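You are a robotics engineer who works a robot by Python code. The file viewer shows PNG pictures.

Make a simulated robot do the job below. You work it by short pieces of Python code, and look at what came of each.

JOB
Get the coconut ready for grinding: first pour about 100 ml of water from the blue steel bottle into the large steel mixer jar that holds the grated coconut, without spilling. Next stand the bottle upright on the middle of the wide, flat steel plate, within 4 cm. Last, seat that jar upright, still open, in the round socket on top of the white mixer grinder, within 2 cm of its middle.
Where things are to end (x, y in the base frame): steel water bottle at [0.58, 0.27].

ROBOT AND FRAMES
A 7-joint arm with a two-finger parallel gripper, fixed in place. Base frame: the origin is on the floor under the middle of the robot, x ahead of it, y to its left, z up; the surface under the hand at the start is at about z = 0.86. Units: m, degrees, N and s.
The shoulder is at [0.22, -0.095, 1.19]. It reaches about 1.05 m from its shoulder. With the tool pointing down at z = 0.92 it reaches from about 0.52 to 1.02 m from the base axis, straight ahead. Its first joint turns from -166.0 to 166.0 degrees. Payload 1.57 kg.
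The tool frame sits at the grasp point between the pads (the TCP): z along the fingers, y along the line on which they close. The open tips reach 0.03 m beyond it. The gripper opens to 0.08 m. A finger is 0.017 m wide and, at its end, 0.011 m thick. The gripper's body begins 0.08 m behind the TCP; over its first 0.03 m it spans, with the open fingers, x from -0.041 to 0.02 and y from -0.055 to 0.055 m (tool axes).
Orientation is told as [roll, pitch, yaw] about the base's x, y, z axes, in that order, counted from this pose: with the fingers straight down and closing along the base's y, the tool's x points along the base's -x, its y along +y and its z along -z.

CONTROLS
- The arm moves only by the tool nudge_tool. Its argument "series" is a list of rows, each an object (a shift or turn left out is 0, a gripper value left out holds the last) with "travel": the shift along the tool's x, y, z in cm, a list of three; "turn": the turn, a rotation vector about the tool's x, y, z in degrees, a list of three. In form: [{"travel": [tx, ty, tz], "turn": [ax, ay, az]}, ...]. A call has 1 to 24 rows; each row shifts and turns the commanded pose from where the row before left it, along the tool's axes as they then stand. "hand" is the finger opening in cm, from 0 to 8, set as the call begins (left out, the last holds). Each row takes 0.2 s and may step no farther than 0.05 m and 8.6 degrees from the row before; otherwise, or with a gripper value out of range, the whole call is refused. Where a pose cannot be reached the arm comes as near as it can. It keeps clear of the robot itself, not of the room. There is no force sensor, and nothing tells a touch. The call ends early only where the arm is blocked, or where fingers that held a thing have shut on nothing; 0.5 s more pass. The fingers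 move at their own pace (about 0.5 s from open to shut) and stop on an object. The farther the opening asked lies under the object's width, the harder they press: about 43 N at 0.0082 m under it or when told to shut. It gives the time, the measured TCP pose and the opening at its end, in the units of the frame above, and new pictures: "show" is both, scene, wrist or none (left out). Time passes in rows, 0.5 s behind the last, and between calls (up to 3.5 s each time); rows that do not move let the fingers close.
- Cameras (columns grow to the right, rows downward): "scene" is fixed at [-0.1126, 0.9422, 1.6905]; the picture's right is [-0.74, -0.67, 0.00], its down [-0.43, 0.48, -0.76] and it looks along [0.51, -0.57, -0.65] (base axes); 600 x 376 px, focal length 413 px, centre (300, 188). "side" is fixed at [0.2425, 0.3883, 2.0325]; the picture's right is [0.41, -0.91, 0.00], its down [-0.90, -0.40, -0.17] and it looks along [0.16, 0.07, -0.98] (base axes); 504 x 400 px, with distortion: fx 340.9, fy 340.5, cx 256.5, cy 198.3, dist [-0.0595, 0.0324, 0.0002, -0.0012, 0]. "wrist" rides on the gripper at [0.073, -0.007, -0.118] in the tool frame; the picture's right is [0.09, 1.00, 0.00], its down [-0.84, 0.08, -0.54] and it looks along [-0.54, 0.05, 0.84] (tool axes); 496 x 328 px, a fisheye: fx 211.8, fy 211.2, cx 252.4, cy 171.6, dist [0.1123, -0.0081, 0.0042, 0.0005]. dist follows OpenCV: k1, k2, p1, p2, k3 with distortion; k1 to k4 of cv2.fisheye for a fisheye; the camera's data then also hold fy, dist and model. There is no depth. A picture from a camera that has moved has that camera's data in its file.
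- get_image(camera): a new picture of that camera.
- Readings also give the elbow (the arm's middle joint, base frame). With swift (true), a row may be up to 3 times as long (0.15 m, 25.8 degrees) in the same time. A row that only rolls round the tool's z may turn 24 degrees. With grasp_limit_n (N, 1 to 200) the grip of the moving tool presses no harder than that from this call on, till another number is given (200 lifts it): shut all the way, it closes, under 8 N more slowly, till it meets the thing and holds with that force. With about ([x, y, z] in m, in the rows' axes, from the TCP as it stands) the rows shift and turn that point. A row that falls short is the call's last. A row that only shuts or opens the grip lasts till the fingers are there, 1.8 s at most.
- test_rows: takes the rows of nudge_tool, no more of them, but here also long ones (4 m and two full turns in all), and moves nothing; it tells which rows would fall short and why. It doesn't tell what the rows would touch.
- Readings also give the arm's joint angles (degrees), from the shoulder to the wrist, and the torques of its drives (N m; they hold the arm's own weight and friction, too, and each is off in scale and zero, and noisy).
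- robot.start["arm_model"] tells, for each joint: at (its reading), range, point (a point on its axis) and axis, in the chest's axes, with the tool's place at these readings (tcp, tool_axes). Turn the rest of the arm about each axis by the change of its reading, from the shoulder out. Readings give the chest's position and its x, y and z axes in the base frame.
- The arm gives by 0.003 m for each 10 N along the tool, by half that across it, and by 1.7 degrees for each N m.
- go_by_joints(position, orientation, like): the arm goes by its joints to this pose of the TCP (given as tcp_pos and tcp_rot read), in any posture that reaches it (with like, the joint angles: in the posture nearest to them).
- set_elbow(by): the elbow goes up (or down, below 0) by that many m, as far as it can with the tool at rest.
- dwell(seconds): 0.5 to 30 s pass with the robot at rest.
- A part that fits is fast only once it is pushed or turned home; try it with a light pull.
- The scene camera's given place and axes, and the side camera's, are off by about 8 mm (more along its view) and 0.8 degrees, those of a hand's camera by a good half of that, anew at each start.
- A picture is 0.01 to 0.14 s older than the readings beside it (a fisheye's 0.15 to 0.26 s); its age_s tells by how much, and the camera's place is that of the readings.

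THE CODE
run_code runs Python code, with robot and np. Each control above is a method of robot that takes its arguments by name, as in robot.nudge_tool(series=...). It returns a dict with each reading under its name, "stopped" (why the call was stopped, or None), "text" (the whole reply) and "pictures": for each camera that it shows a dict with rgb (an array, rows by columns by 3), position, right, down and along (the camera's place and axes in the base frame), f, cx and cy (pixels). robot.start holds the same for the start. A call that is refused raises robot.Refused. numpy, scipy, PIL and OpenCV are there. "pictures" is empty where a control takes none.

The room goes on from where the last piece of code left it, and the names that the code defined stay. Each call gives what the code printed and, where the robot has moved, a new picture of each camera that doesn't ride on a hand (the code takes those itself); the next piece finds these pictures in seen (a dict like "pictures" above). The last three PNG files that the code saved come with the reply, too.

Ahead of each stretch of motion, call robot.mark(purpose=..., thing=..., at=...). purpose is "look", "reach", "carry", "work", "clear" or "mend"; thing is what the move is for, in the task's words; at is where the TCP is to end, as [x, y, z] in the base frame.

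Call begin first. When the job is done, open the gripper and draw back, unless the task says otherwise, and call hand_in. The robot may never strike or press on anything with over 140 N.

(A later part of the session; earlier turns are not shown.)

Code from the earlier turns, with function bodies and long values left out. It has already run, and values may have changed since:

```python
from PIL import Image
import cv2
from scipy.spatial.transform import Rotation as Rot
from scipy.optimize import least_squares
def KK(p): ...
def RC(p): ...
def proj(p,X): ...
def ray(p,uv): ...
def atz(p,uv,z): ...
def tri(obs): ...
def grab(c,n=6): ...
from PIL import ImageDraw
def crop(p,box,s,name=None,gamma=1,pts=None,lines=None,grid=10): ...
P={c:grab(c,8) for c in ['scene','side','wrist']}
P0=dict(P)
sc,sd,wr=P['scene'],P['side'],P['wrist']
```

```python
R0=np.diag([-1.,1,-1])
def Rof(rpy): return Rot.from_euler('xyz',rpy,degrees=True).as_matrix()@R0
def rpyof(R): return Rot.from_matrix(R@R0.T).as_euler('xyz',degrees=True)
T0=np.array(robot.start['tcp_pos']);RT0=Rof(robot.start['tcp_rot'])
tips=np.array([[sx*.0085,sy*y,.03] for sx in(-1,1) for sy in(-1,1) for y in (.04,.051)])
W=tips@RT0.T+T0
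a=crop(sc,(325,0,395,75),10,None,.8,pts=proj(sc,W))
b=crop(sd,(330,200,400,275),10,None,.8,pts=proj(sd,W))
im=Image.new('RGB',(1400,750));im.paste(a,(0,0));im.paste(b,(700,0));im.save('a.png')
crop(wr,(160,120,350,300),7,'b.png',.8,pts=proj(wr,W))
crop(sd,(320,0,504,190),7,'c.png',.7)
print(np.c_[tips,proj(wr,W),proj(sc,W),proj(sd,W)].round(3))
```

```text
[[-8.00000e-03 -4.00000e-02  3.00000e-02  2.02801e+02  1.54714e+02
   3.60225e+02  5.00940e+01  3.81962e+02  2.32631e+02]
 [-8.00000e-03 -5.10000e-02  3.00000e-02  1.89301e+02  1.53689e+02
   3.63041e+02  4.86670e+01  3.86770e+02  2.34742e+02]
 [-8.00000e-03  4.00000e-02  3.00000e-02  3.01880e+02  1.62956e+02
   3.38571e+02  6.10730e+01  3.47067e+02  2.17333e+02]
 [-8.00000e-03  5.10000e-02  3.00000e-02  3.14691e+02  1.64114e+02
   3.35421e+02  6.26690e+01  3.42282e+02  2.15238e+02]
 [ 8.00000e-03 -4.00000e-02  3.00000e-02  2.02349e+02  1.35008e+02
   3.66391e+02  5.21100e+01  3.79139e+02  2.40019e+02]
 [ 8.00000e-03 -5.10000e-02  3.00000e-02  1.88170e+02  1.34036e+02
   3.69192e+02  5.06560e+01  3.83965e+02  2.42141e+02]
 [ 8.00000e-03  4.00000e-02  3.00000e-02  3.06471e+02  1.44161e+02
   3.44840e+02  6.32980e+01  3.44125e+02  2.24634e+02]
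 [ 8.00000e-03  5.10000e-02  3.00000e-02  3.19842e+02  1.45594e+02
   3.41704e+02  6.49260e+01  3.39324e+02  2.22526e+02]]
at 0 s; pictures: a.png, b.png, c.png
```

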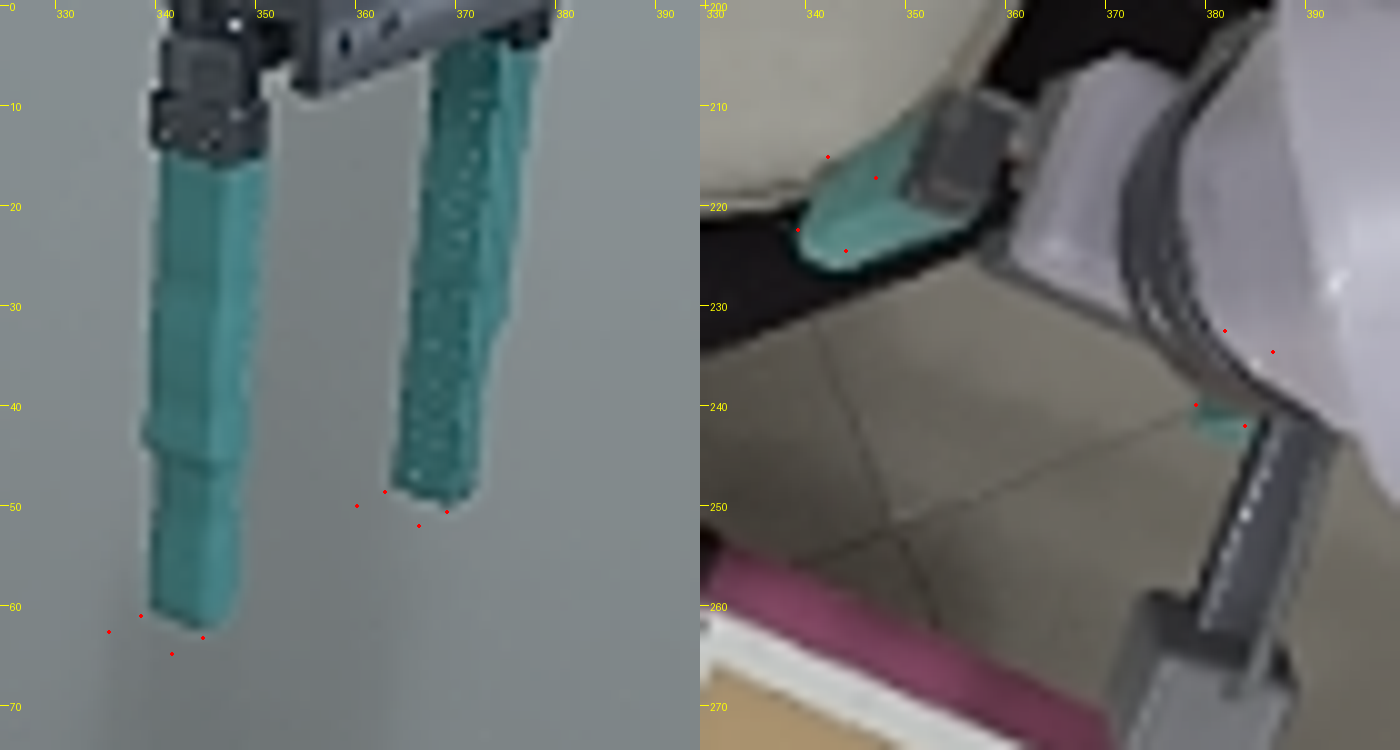

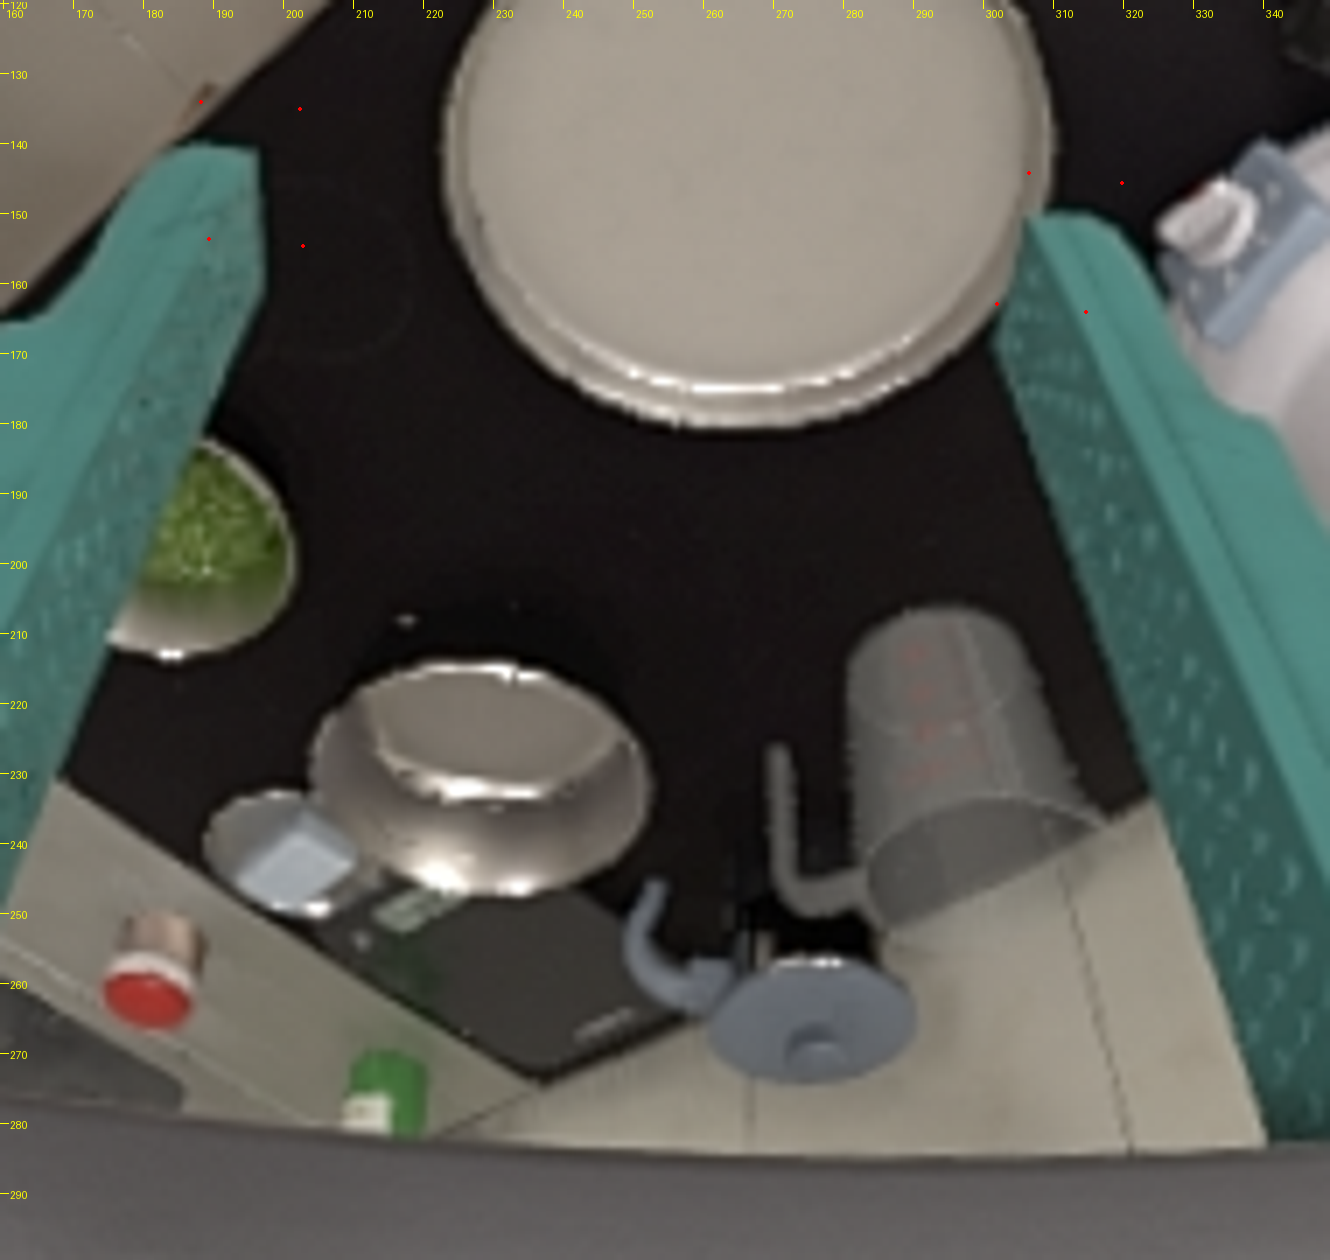

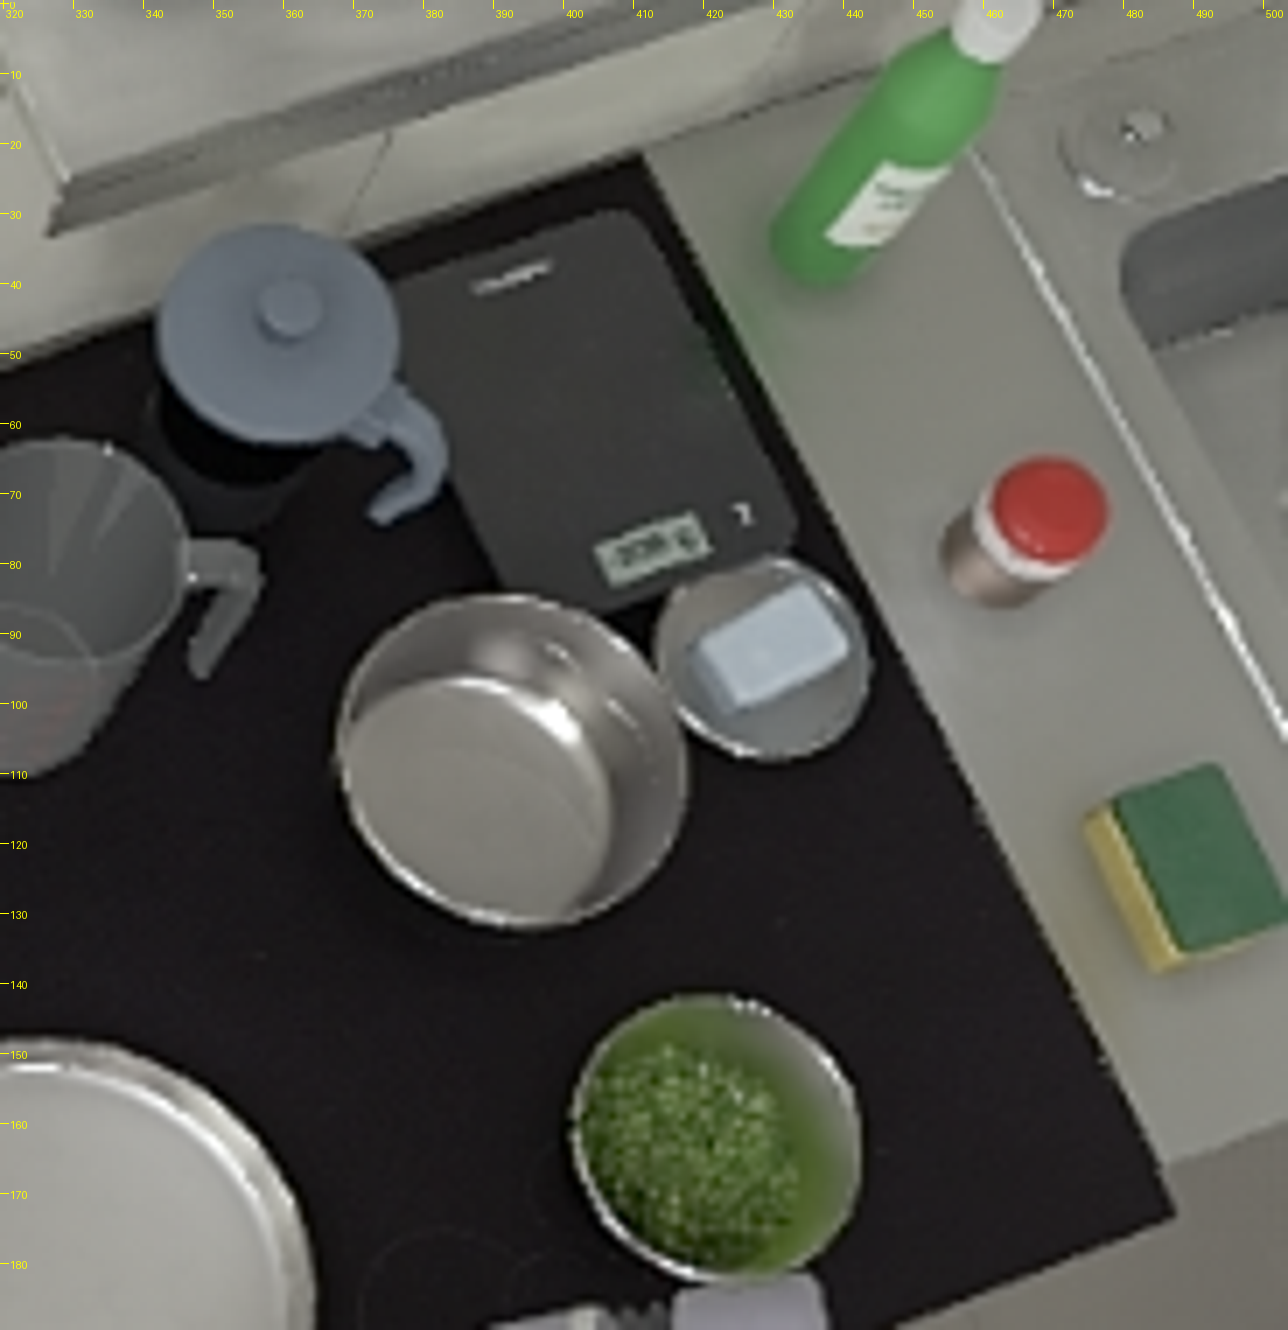

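```python
from scipy.ndimage import map_coordinates,gaussian_filter
np.set_printoptions(suppress=True,precision=4,linewidth=150)
def circ(c,r,n=72,a0=0,a1=360):
    a=np.radians(np.linspace(a0,a1,n));return np.c_[c[0]+r*np.cos(a),c[1]+r*np.sin(a),np.full(n,c[2])]
def edges(p,c,r,w=3,mode='fall',thr=12,n=72):
    g=gaussian_filter(p['rgb'].mean(2),.4);uv=proj(p,circ(c,r,n));uo=proj(p,circ(c,r*1.01,n))
    t=np.roll(uv,-1,0)-np.roll(uv,1,0);nn=np.c_[t[:,1],-t[:,0]];nn/=np.linalg.norm(nn,axis=1)[:,None]+1e-9
    nn*=np.sign(((uo-uv)*nn).sum(1))[:,None];out=[];s=np.arange(-w,w+.01,.1)
    for q,m in zip(uv[1:-1],nn[1:-1]):
        pp=q+s[:,None]*m;v=map_coordinates(g,[pp[:,1],pp[:,0]],order=3,mode='nearest')
        d={'fall':-np.gradient(v,.1),'rise':np.gradient(v,.1),'peak':v-v.min()}[mode];i=d.argmax()
        if d[i]>thr and 0<i<len(s)-1: out.append(pp[i])
    return np.array(out)
C0={'plate':([.571,.265,.887],.129,'fall'),'jar':([.22,.583,1.047],.075,'fall'),'mouth':([.375,.4307,1.11],.0215,'peak')}
X=tri([(sc,(232.7,116)),(sd,(392.7,108)),(wr,(228.3,230.5))]);print(X);C0['bowl']=(X[0],.085,'fall')
X=tri([(sc,(293.4,115)),(sd,(422,162))]);print(X);C0['green']=(X[0],.069,'fall')
X=tri([(sc,(177,165.5)),(sd,(251.5,115.5)),(wr,(389,205.5))]);print(X);SOCK0=X[0]
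E={}
for k,(c,r,m) in C0.items():
    for cn in P: E[k,cn]=edges(P[cn],c,r,3.5 if k!='mouth' else 2.8,m)
for cn,nm in zip(P,'abc'):
    h,w=P[cn]['rgb'].shape[:2]
    crop(P[cn],(120,0,500,min(h,340)),4,nm+'.png',.7,pts=np.vstack([E[k,cn] for k in C0 if len(E[k,cn])]),grid=20)
```

```text
(array([0.8948, 0.1673, 0.952 ]), [array([-0.2, -0.9]), array([ 0.2, -0.7]), array([ 0.3, -1.4])])
(array([0.7591, 0.0054, 0.9347]), [array([-0.3, -0.1]), array([0.1, 0.3])])
(array([0.607 , 0.5662, 1.1096]), [array([-0.4, -0.7]), array([ 0.1, -0.4]), array([-0. , -1.1])])
at 0 s; pictures: a.png, b.png, c.png
```

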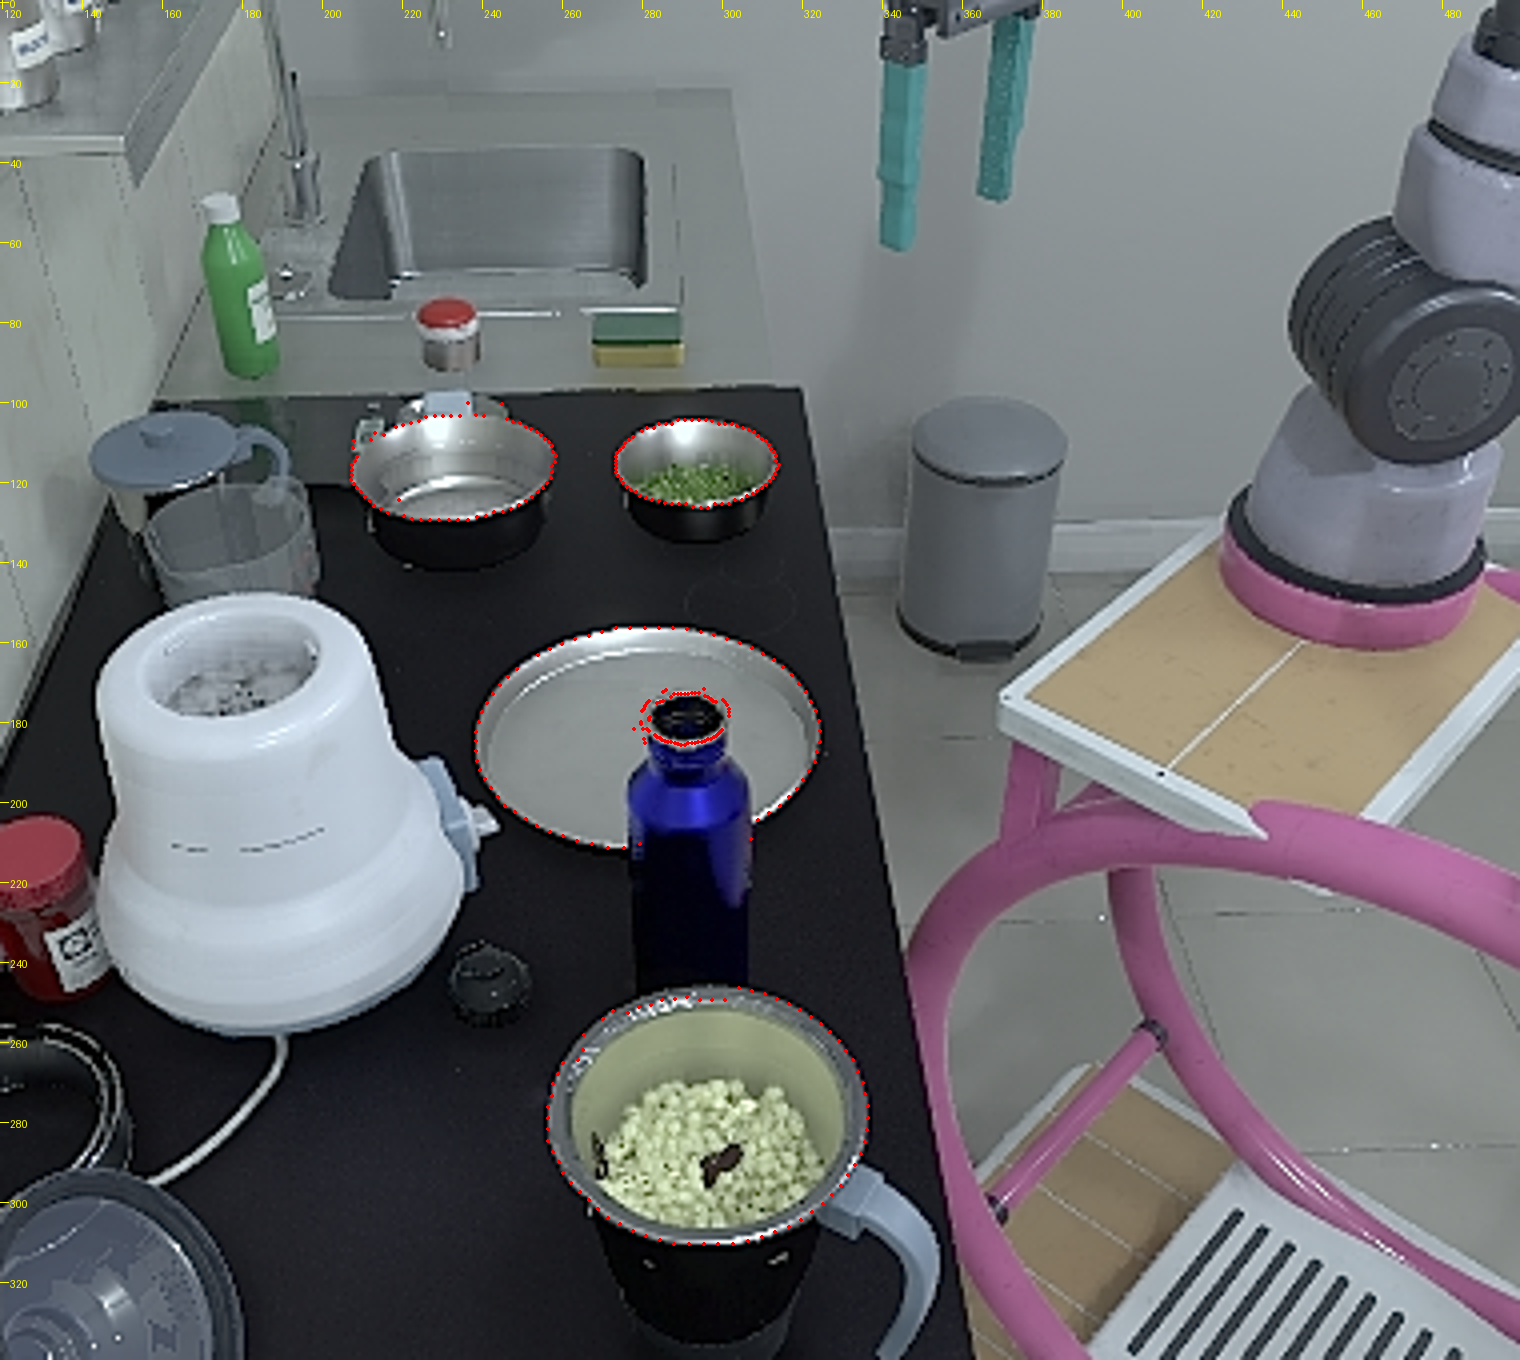

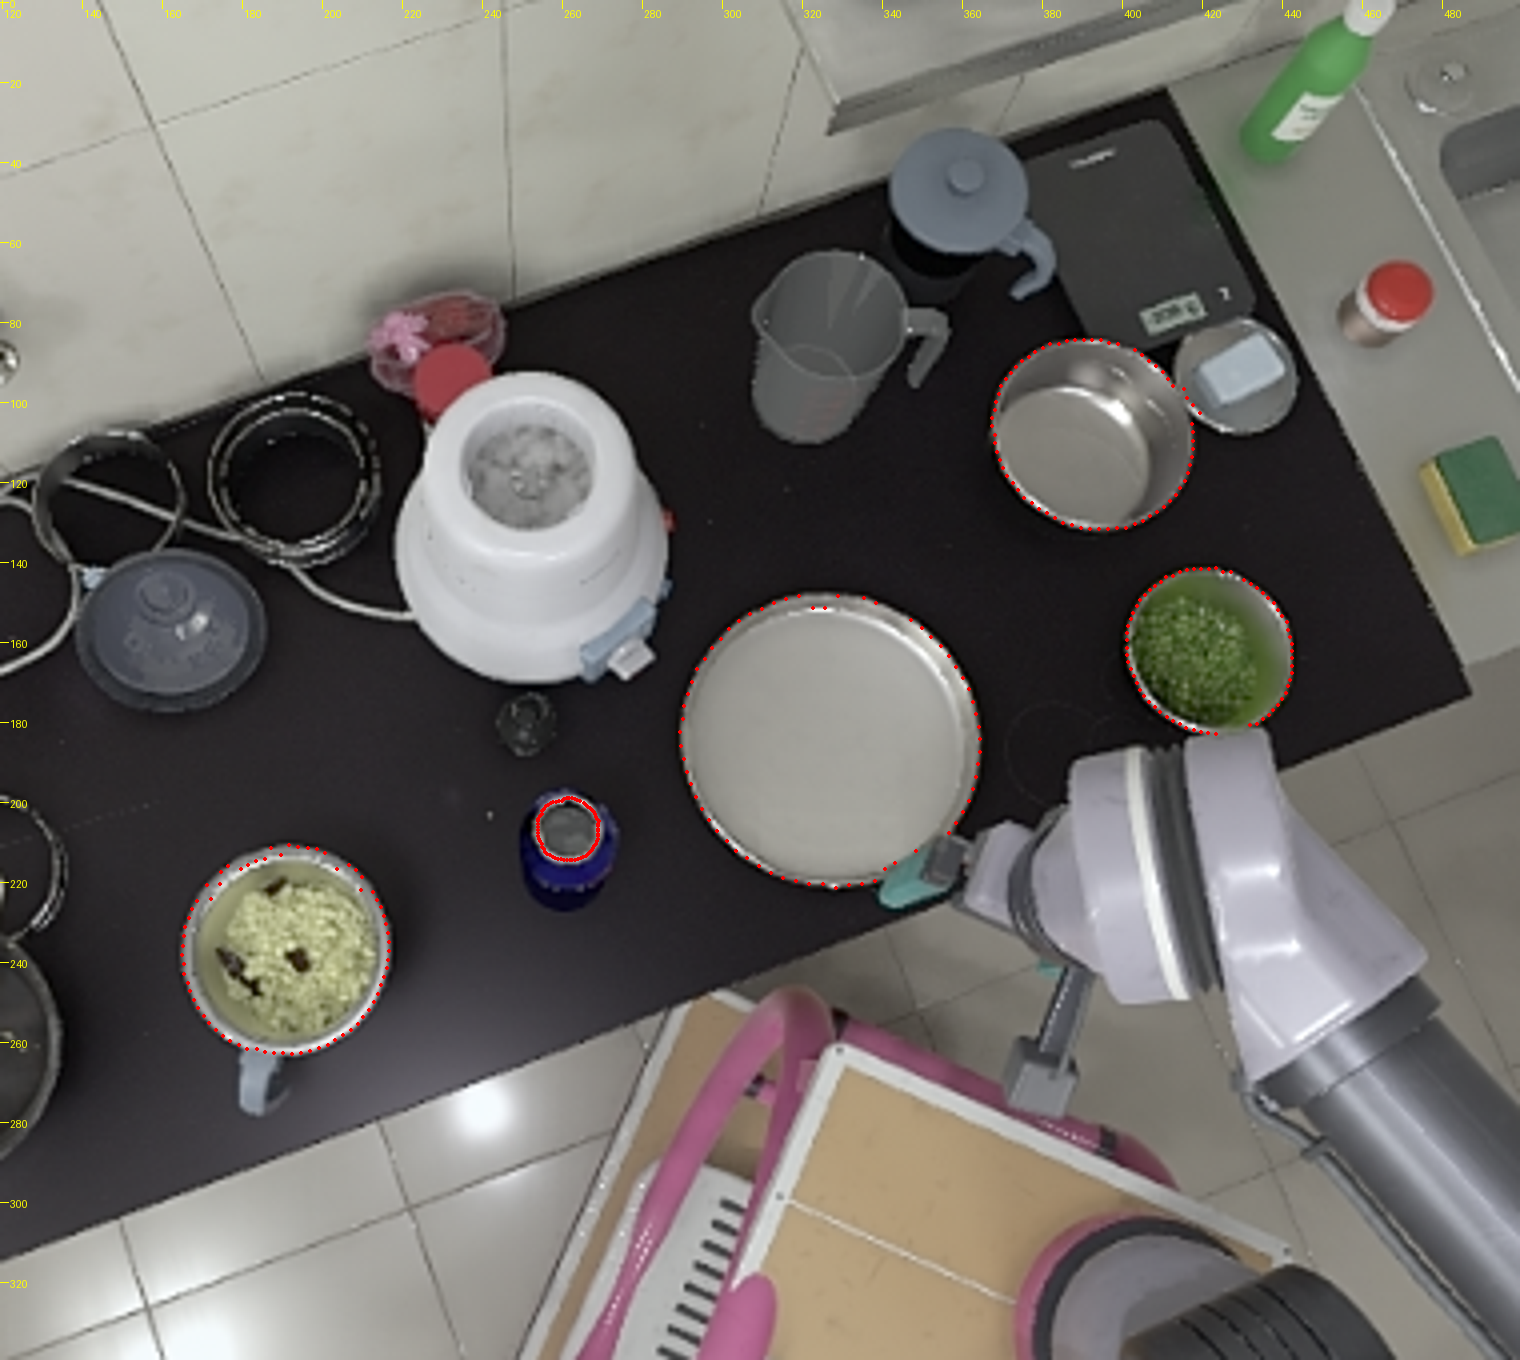

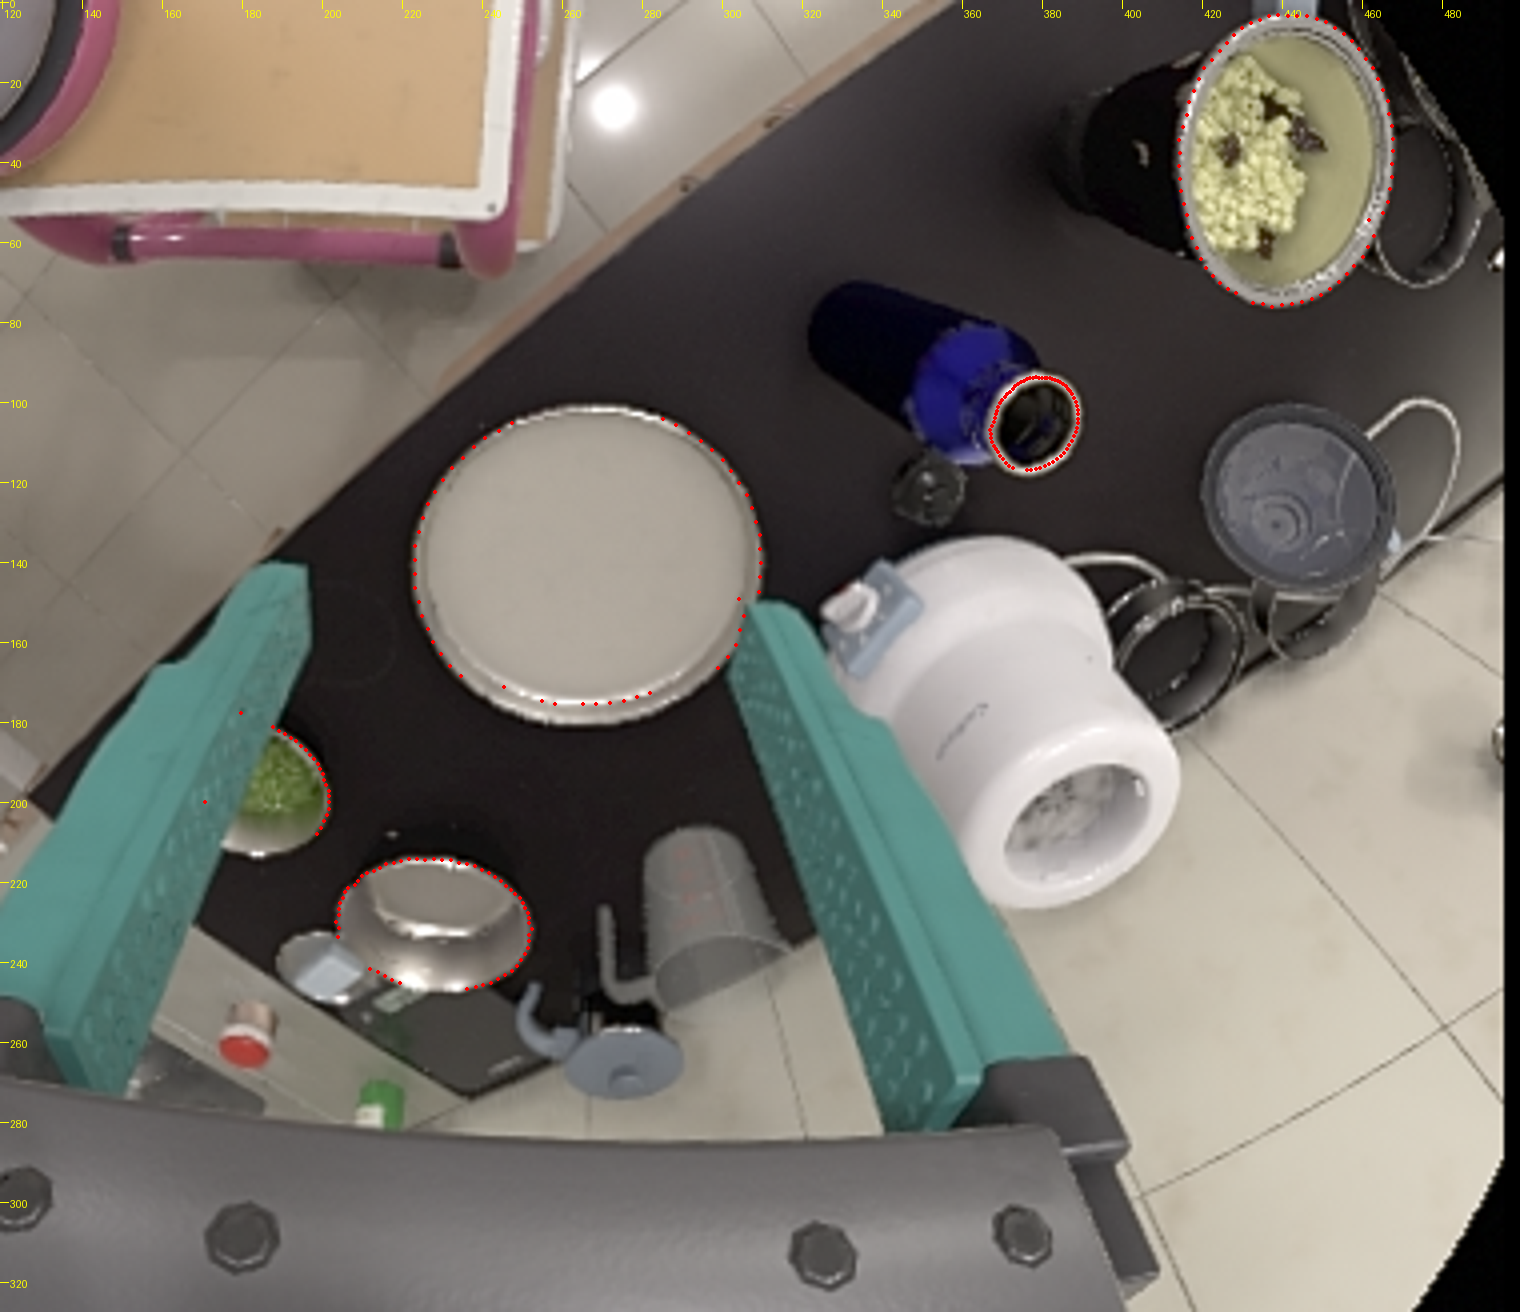

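```python
E['plate','wrist']=edges(wr,[.571,.265,.887],.131,5,'fall')
E['mouth','scene']=np.array([q for q in E['mouth','scene'] if (q[1]>183 and 283<q[0]<299) or (172.6<q[1]<174.5 and 287<q[0]<295)]+[[281.9,179.7],[300.7,179.3]])
E['green','wrist']=np.array([q for q in E['green','wrist'] if q[0]>186]+[[184,213.7],[190,212.5]])
f4=lambda x,y:(x/4+120-.5,y/4-.5)
PT={'corner':{'scene':(319.7,96.3),'side':(487.5,173.2)},
'red':{'scene':f4(447,312),'side':(469.6,71.8),'wrist':(180.7,262.5)},
'chilli':{'scene':(299.5,290.5),'side':(194,239.5),'wrist':(426.6,37)},
'screw1':{'scene':f4(1006,697),'side':f4(840,1050),'wrist':f4(492,207)},
'screw2':{'scene':f4(1161,774),'side':f4(780,1196)},
'screw3':{'side':f4(1287,1251),'wrist':(250/3-.5,161/3-.5)},
'knob':{'scene':(158.5,107.3),'side':(361.2,43.3),'wrist':(276.2,270.8)},
'T':{'side':(425.8,73),'wrist':(211.3,253.8),'scene':(213,101)},
'bcorner':{'side':(411,21),'wrist':(237,274.5),'scene':(157.5,99.5)},
}
# fingertip corners: (sx, y, cam, uv)
TP=[(1,-.04,'wrist',(196.4,140.8)),(-1,-.04,'wrist',(197.5,161.3)),(1,.04,'wrist',(306,150.3)),(-1,.04,'wrist',(301.2,168.8)),
(-1,-.04,'scene',(363.5,48.2)),(1,-.04,'scene',(369.8,50.2)),(-1,.0495,'scene',(339.2,60.5)),(1,.0495,'scene',(345.3,62.7)),
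(1,.04,'side',(343.5,226.6)),(1,-.04,'side',(378.3,241.9))]
cams=['scene','side','wrist']
def adj(p,d):
    q=dict(p);R=RC(p);R2=R@Rot.from_rotvec(d[3:]).as_matrix()
    q['position']=p['position']+R@d[:3];q['right'],q['down'],q['along']=R2.T;return q
def cres(p,uv,c,r):
    X=atz(p,uv,c[2]);d=X[:,:2]-c[:2];a=np.arctan2(d[:,1],d[:,0])
    Y=np.c_[c[0]+r*np.cos(a),c[1]+r*np.sin(a),X[:,2]];Y2=np.c_[c[0]+r*np.cos(a+.01),c[1]+r*np.sin(a+.01),X[:,2]]
    u=proj(p,Y);t=proj(p,Y2)-u;t/=np.linalg.norm(t,axis=1)[:,None];e=uv-u
    return e[:,0]*t[:,1]-e[:,1]*t[:,0]
x0=np.r_[np.zeros(18),.028,np.concatenate([np.r_[c,r] for c,r,m in C0.values()]),np.concatenate([tri([(P0[c],uv) for c,uv in o.items()])[0] for o in PT.values()])]
def res(x,v=False):
    Q={c:adj(P0[c],x[6*i:6*i+6]) for i,c in enumerate(cams)};r=[]
    for i,s in enumerate([1,1,.6]): r+=list(x[6*i:6*i+3]/(np.array([.004,.004,.007])*s))+list(x[6*i+3:6*i+6]/np.radians(.5*s))
    r.append((x[18]-.029)/.002);j=19
    for k in C0:
        for c in cams:
            e=cres(Q[c],E[k,c],x[j:j+3],x[j+3]);r+=list(e/.4*np.sqrt(min(1,8/len(e))))
            if v:print(k,c,np.median(abs(e)).round(2),end='; ')
        if v:print(x[j:j+4])
        j+=4
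    for k,o in PT.items():
        for c,uv in o.items():
            e=proj(Q[c],x[j:j+3])[0]-uv;r+=list(e/.6)
            if v:print(k,c,e.round(1),end='; ')
        if v:print(x[j:j+3])
        j+=3
    for sx,y,c,uv in TP:
        e=proj(Q[c],T0+RT0@[sx*.0085,y,x[18]])[0]-uv;r+=list(e/.6)
        if v:print(c,e.round(1))
    return np.array(r)
s=least_squares(res,x0,loss='soft_l1',x_scale=.01);res(s.x,True);print(s.x[:19])
CAL={c:s.x[6*i:6*i+6] for i,c in enumerate(cams)}
print(np.sqrt(np.diag(np.linalg.inv(s.jac.T@s.jac)))[19:31])
```

```text
plate scene 0.09; plate side 0.11; plate wrist 0.17; [0.5773 0.2681 0.8876 0.1297]
jar scene 0.39; jar side 0.16; jar wrist 0.2; [0.2214 0.5856 1.0488 0.075 ]
mouth scene 0.17; mouth side 0.12; mouth wrist 0.09; [0.3776 0.4327 1.1091 0.0217]
bowl scene 0.23; bowl side 0.1; bowl wrist 0.19; [0.91   0.1664 0.9401 0.0888]
green scene 0.15; green side 0.1; green wrist 0.09; [0.7738 0.0022 0.9247 0.0731]
corner scene [0.1 0. ]; corner side [-0.  -0.1]; [ 0.8651 -0.2543  0.8638]
red scene [-0.2  0. ]; red side [0.  0.2]; red wrist [-0.1  0.1]; [ 1.176  -0.0496  0.9202]
chilli scene [0.2 0.2]; chilli side [0.6 0.1]; chilli wrist [0.3 0.3]; [0.2178 0.5812 1.0021]
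screw1 scene [0.1 0. ]; screw1 side [-0.  0.]; screw1 wrist [0.  0.1]; [0.3241 0.1832 1.0046]
screw2 scene [-0. -0.]; screw2 side [0. 0.]; [0.2077 0.1831 1.0055]
screw3 side [-0.1  0.2]; screw3 wrist [-0.   0.2]; [ 0.3236 -0.1818  0.9994]
knob scene [-0.  -0.4]; knob side [-0.3 -0.2]; knob wrist [-0.3 -0.6]; [1.0491 0.3599 1.0036]
T side [-0.1 -0.1]; T wrist [-0.1 -0.3]; T scene [-0.  -0.2]; [1.1281 0.0894 0.8867]
bcorner side [-0.4 -0.3]; bcorner wrist [-0.3  0.3]; bcorner scene [0.4 0.2]; [1.3358 0.2112 0.865 ]
wrist [0.1 0. ]
wrist [-0.1 -0.1]
wrist [-0.1 -0.6]
wrist [-0.   0.4]
scene [ 0.1 -0.1]
scene [-0. -0.]
scene [-0.2 -0. ]
scene [0. 0.]
side [-0.1 -0.2]
side [-0.2  0. ]
[ 0.0002  0.0002  0.0028 -0.0011 -0.0065 -0.0026 -0.0001 -0.0023 -0.0059  0.0014  0.0005 -0.006   0.0023 -0.0033  0.0056  0.0054 -0.      0.0048
  0.0277]
[0.0022 0.0015 0.0047 0.0009 0.0019 0.0023 0.0033 0.0005 0.0012 0.0014 0.0029 0.0002]
at 0 s; pictures: none, as the robot has not moved
```

```python
keys=list(PT);base=19+4*len(C0)
def res2(x):
    g=lambda k:x[base+3*keys.index(k):base+3*keys.index(k)+3]
    return np.r_[res(x),(g('screw1')[2]-g('screw3')[2])/.001,(g('screw1')[2]-g('screw2')[2])/.001,(g('screw1')[1]+g('screw3')[1])/.003,(g('screw1')[0]-g('screw3')[0])/.001,(g('corner')[2]-.86)/.003,(g('bcorner')[2]-g('corner')[2])/.003]
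s=least_squares(res2,s.x,loss='soft_l1',x_scale=.01);print(s.x[:19],s.x[19:base].reshape(-1,4),s.x[base:].reshape(-1,3))
CAL={c:s.x[6*i:6*i+6] for i,c in enumerate(cams)}
Q={c:adj(P0[c],CAL[c]) for c in cams};Q0=dict(Q)
PL,JR,BM=s.x[19:31].reshape(3,4)
def look(c,n=4): return adj(grab(c,n),CAL[c])
prof=[(.862,.034),(.87,.036),(.95,.036),(1.055,.036),(1.082,.021),(1.109,.0235)]
L=lambda p,c,pr:[proj(p,circ([c[0],c[1],z],r)) for z,r in pr]
def pair(ims,name):
    im=Image.new('RGB',(sum(i.width for i in ims),max(i.height for i in ims)));x=0
    for i in ims: im.paste(i,(x,0));x+=i.width
    im.save(name)
pair([crop(Q['scene'],(265,165,320,255),9,None,.5,lines=L(Q['scene'],BM,prof)),crop(Q['wrist'],(315,60,395,130),9,None,.5,lines=L(Q['wrist'],BM,prof)),crop(Q['side'],(242,190,280,232),9,None,.5,lines=L(Q['side'],BM,prof))],'a.png')
jp=[(.862,.047),(.89,.048),(1.048,.075),(1.046,.064)]
pair([crop(Q['scene'],(250,240,365,355),7,None,.5,lines=L(Q['scene'],JR,jp)),crop(Q['wrist'],(375,0,475,85),7,None,.4,lines=L(Q['wrist'],JR,jp))],'b.png')
X=tri([(Q['scene'],(177,165.5)),(Q['side'],(251.5,115.3)),(Q['wrist'],(389,205.5))]);print(X);SK=X[0]
sp=[(SK[2],.05),(SK[2]-.035,.05)]
pair([crop(Q['scene'],(140,140,215,200),8,None,1.6,lines=L(Q['scene'],SK,sp)),crop(Q['wrist'],(355,175,420,235),8,None,1.6,lines=L(Q['wrist'],SK,sp)),crop(Q['side'],(220,85,285,150),8,None,1.6,lines=L(Q['side'],SK,sp))],'c.png')
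```

```text
[ 0.0005  0.0007  0.0005 -0.0019 -0.0068 -0.0038 -0.0009 -0.0025 -0.007   0.0009  0.0011 -0.007   0.0025 -0.0033  0.0058  0.0064 -0.001   0.0034
  0.028 ] [[0.5779 0.2678 0.885  0.1302]
 [0.2207 0.586  1.0471 0.0752]
 [0.3774 0.4328 1.1077 0.0217]
 [0.9121 0.166  0.9374 0.0892]
 [0.7755 0.001  0.9219 0.0734]] [[ 0.8678 -0.2568  0.8603]
 [ 1.1797 -0.0508  0.917 ]
 [ 0.217   0.5815  1.0002]
 [ 0.3239  0.1824  1.0027]
 [ 0.2073  0.1818  1.0028]
 [ 0.3237 -0.1808  1.0026]
 [ 1.0515  0.3603  1.0009]
 [ 1.1313  0.0887  0.8834]
 [ 1.3406  0.211   0.8606]]
(array([0.6123, 0.5709, 1.1018]), [array([0.1, 0.5]), array([-0.1,  0.5]), array([-0. ,  0.9])])
at 0 s; pictures: a.png, b.png, c.png
```

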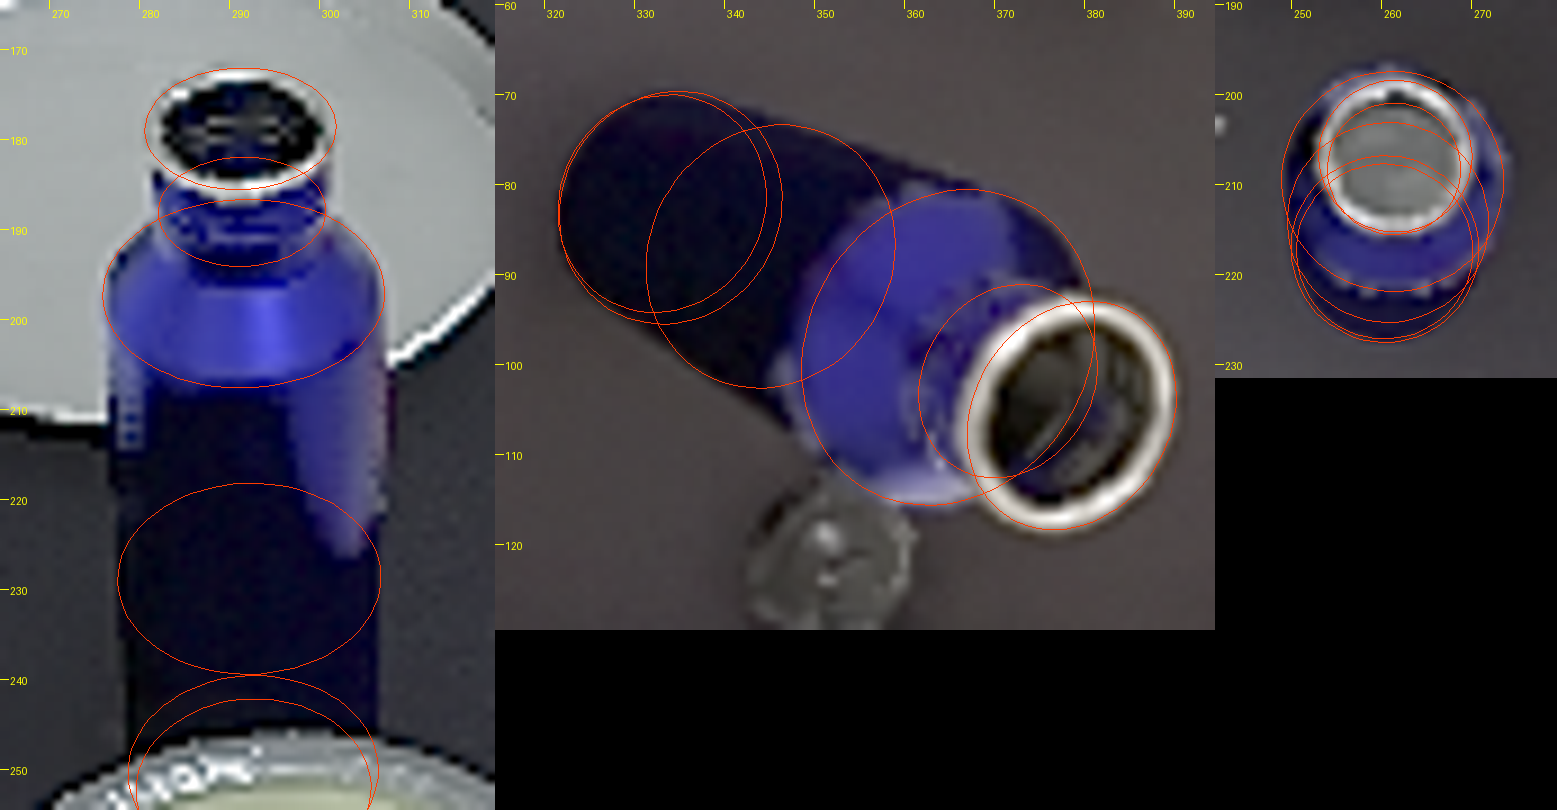

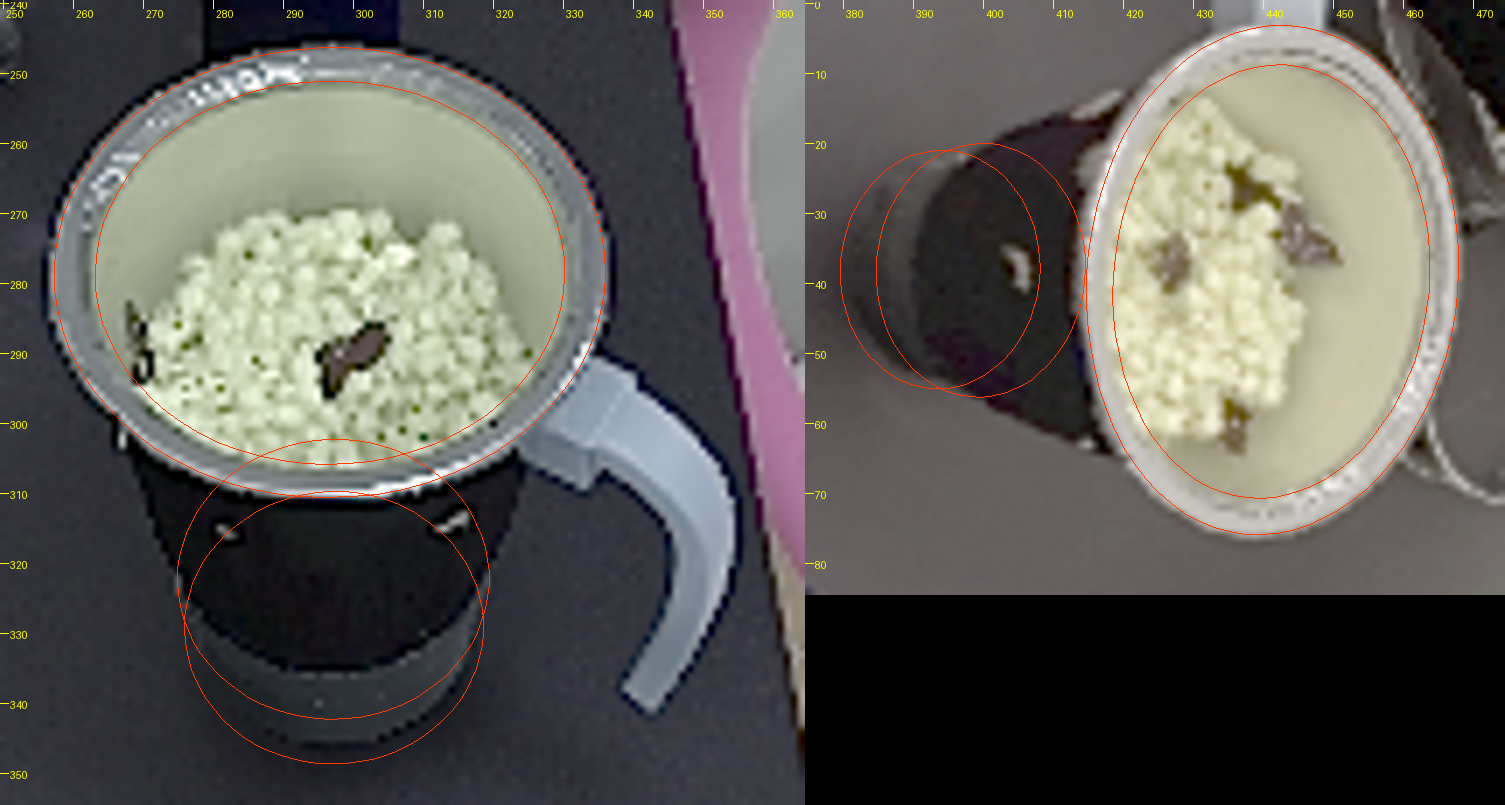

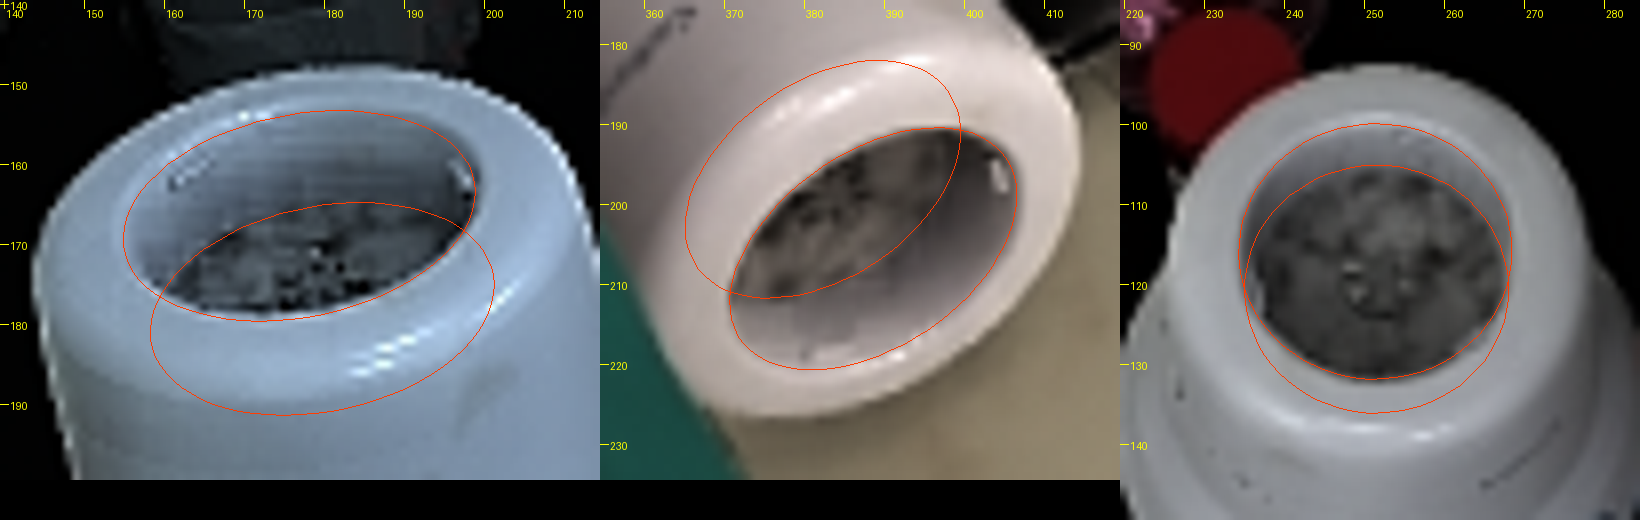

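```python
AM=robot.start['arm_model'];CH=np.array(robot.start['chest position']);CA=np.array(robot.start['chest axes']).T
q0=np.array(AM['at']);RNG=np.array(AM['range'])
def fk(q):
    R=np.eye(3);t=np.zeros(3);pts=[];ax=[]
    for i in range(7):
        p=np.array(AM['point'][i]);a=np.array(AM['axis'][i]);a/=np.linalg.norm(a)
        pts.append(R@p+t);ax.append(R@a)
        Ri=Rot.from_rotvec(a*np.radians(q[i]-q0[i])).as_matrix()
        t=t+R@(p-Ri@p);R=R@Ri
    return CH+CA@(R@np.array(AM['tcp'])+t),CA@R@np.array(AM['tool_axes']).T,np.array(pts)@CA.T+CH,np.array(ax)@CA.T
print(fk(q0)[:3])
def ik(p,R,qs,w=.0003):
    def f(q):
        a,B,_,_=fk(q);return np.r_[(a-p)*10,Rot.from_matrix(B@R.T).as_rotvec()*2,(q-qs)*w]
    r=least_squares(f,np.clip(qs,RNG[:,0]+.1,RNG[:,1]-.1),bounds=(RNG[:,0],RNG[:,1]));return r.x,np.linalg.norm(r.fun[:6])
print('handle tip',tri([(Q['scene'],(340,339.5)),(Q['side'],(189.5,270))]))
print('handle top',atz(Q['side'],[(184.5,263),(183,270),(182.7,278)],1.02))
print('ring',tri([(Q['scene'],f4(1152,1035)),(Q['side'],f4(757,1087))]))
for z in(.8,.9,1.0):print(z,atz(Q['side'],[f4(790,995),f4(700,1120),f4(620,1290)],z))
print('shelf',tri([(Q['scene'],f4(125,140)),(Q['side'],f4(835,105))]))
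r=robot.get_image(camera='side');print(r.keys())
print(robot.test_rows(series=[{'travel':[0,5,5],'turn':[-20,0,0]}]))
```

```text
(array([0.3887, 0.2058, 1.3471]), array([[-1.    , -0.0007, -0.0001],
       [-0.0007,  1.    , -0.0001],
       [ 0.0001, -0.0001, -1.    ]]), array([[ 0.2199, -0.0964,  1.0397],
       [ 0.2199, -0.0964,  1.1897],
       [ 0.2035, -0.1137,  1.3179],
       [ 0.1859, -0.1201,  1.6242],
       [ 0.2534, -0.0097,  1.6344],
       [ 0.3888,  0.2059,  1.5721],
       [ 0.3888,  0.2059,  1.5021]]))
handle tip (array([0.1193, 0.569 , 0.9147]), [array([-0.2, -0. ]), array([0. , 0.1])])
handle top [[0.1434 0.5748 1.02  ]
 [0.1233 0.5698 1.02  ]
 [0.1022 0.5604 1.02  ]]
ring (array([0.2323, 0.1672, 0.7366]), [array([-17.9,  -4.3]), array([-0.1, 14.3])])
0.8 [[0.3666 0.2023 0.8   ]
 [0.2317 0.2326 0.8   ]
 [0.0691 0.2381 0.8   ]]
0.9 [[0.3567 0.2174 0.9   ]
 [0.2326 0.2453 0.9   ]
 [0.0831 0.2504 0.9   ]]
1.0 [[0.3467 0.2325 1.    ]
 [0.2336 0.2579 1.    ]
 [0.0972 0.2626 1.    ]]
shelf (array([0.8071, 0.4564, 1.328 ]), [array([-0.1, -0.1]), array([0. , 0.1])])
dict_keys(['stopped', 'text', 'taken', 'pictures'])
{'stopped': None, 'text': 'every row is in reach', 'every row is in reach': '', 'pictures': {}}
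at 0 s; pictures: scene, side
```

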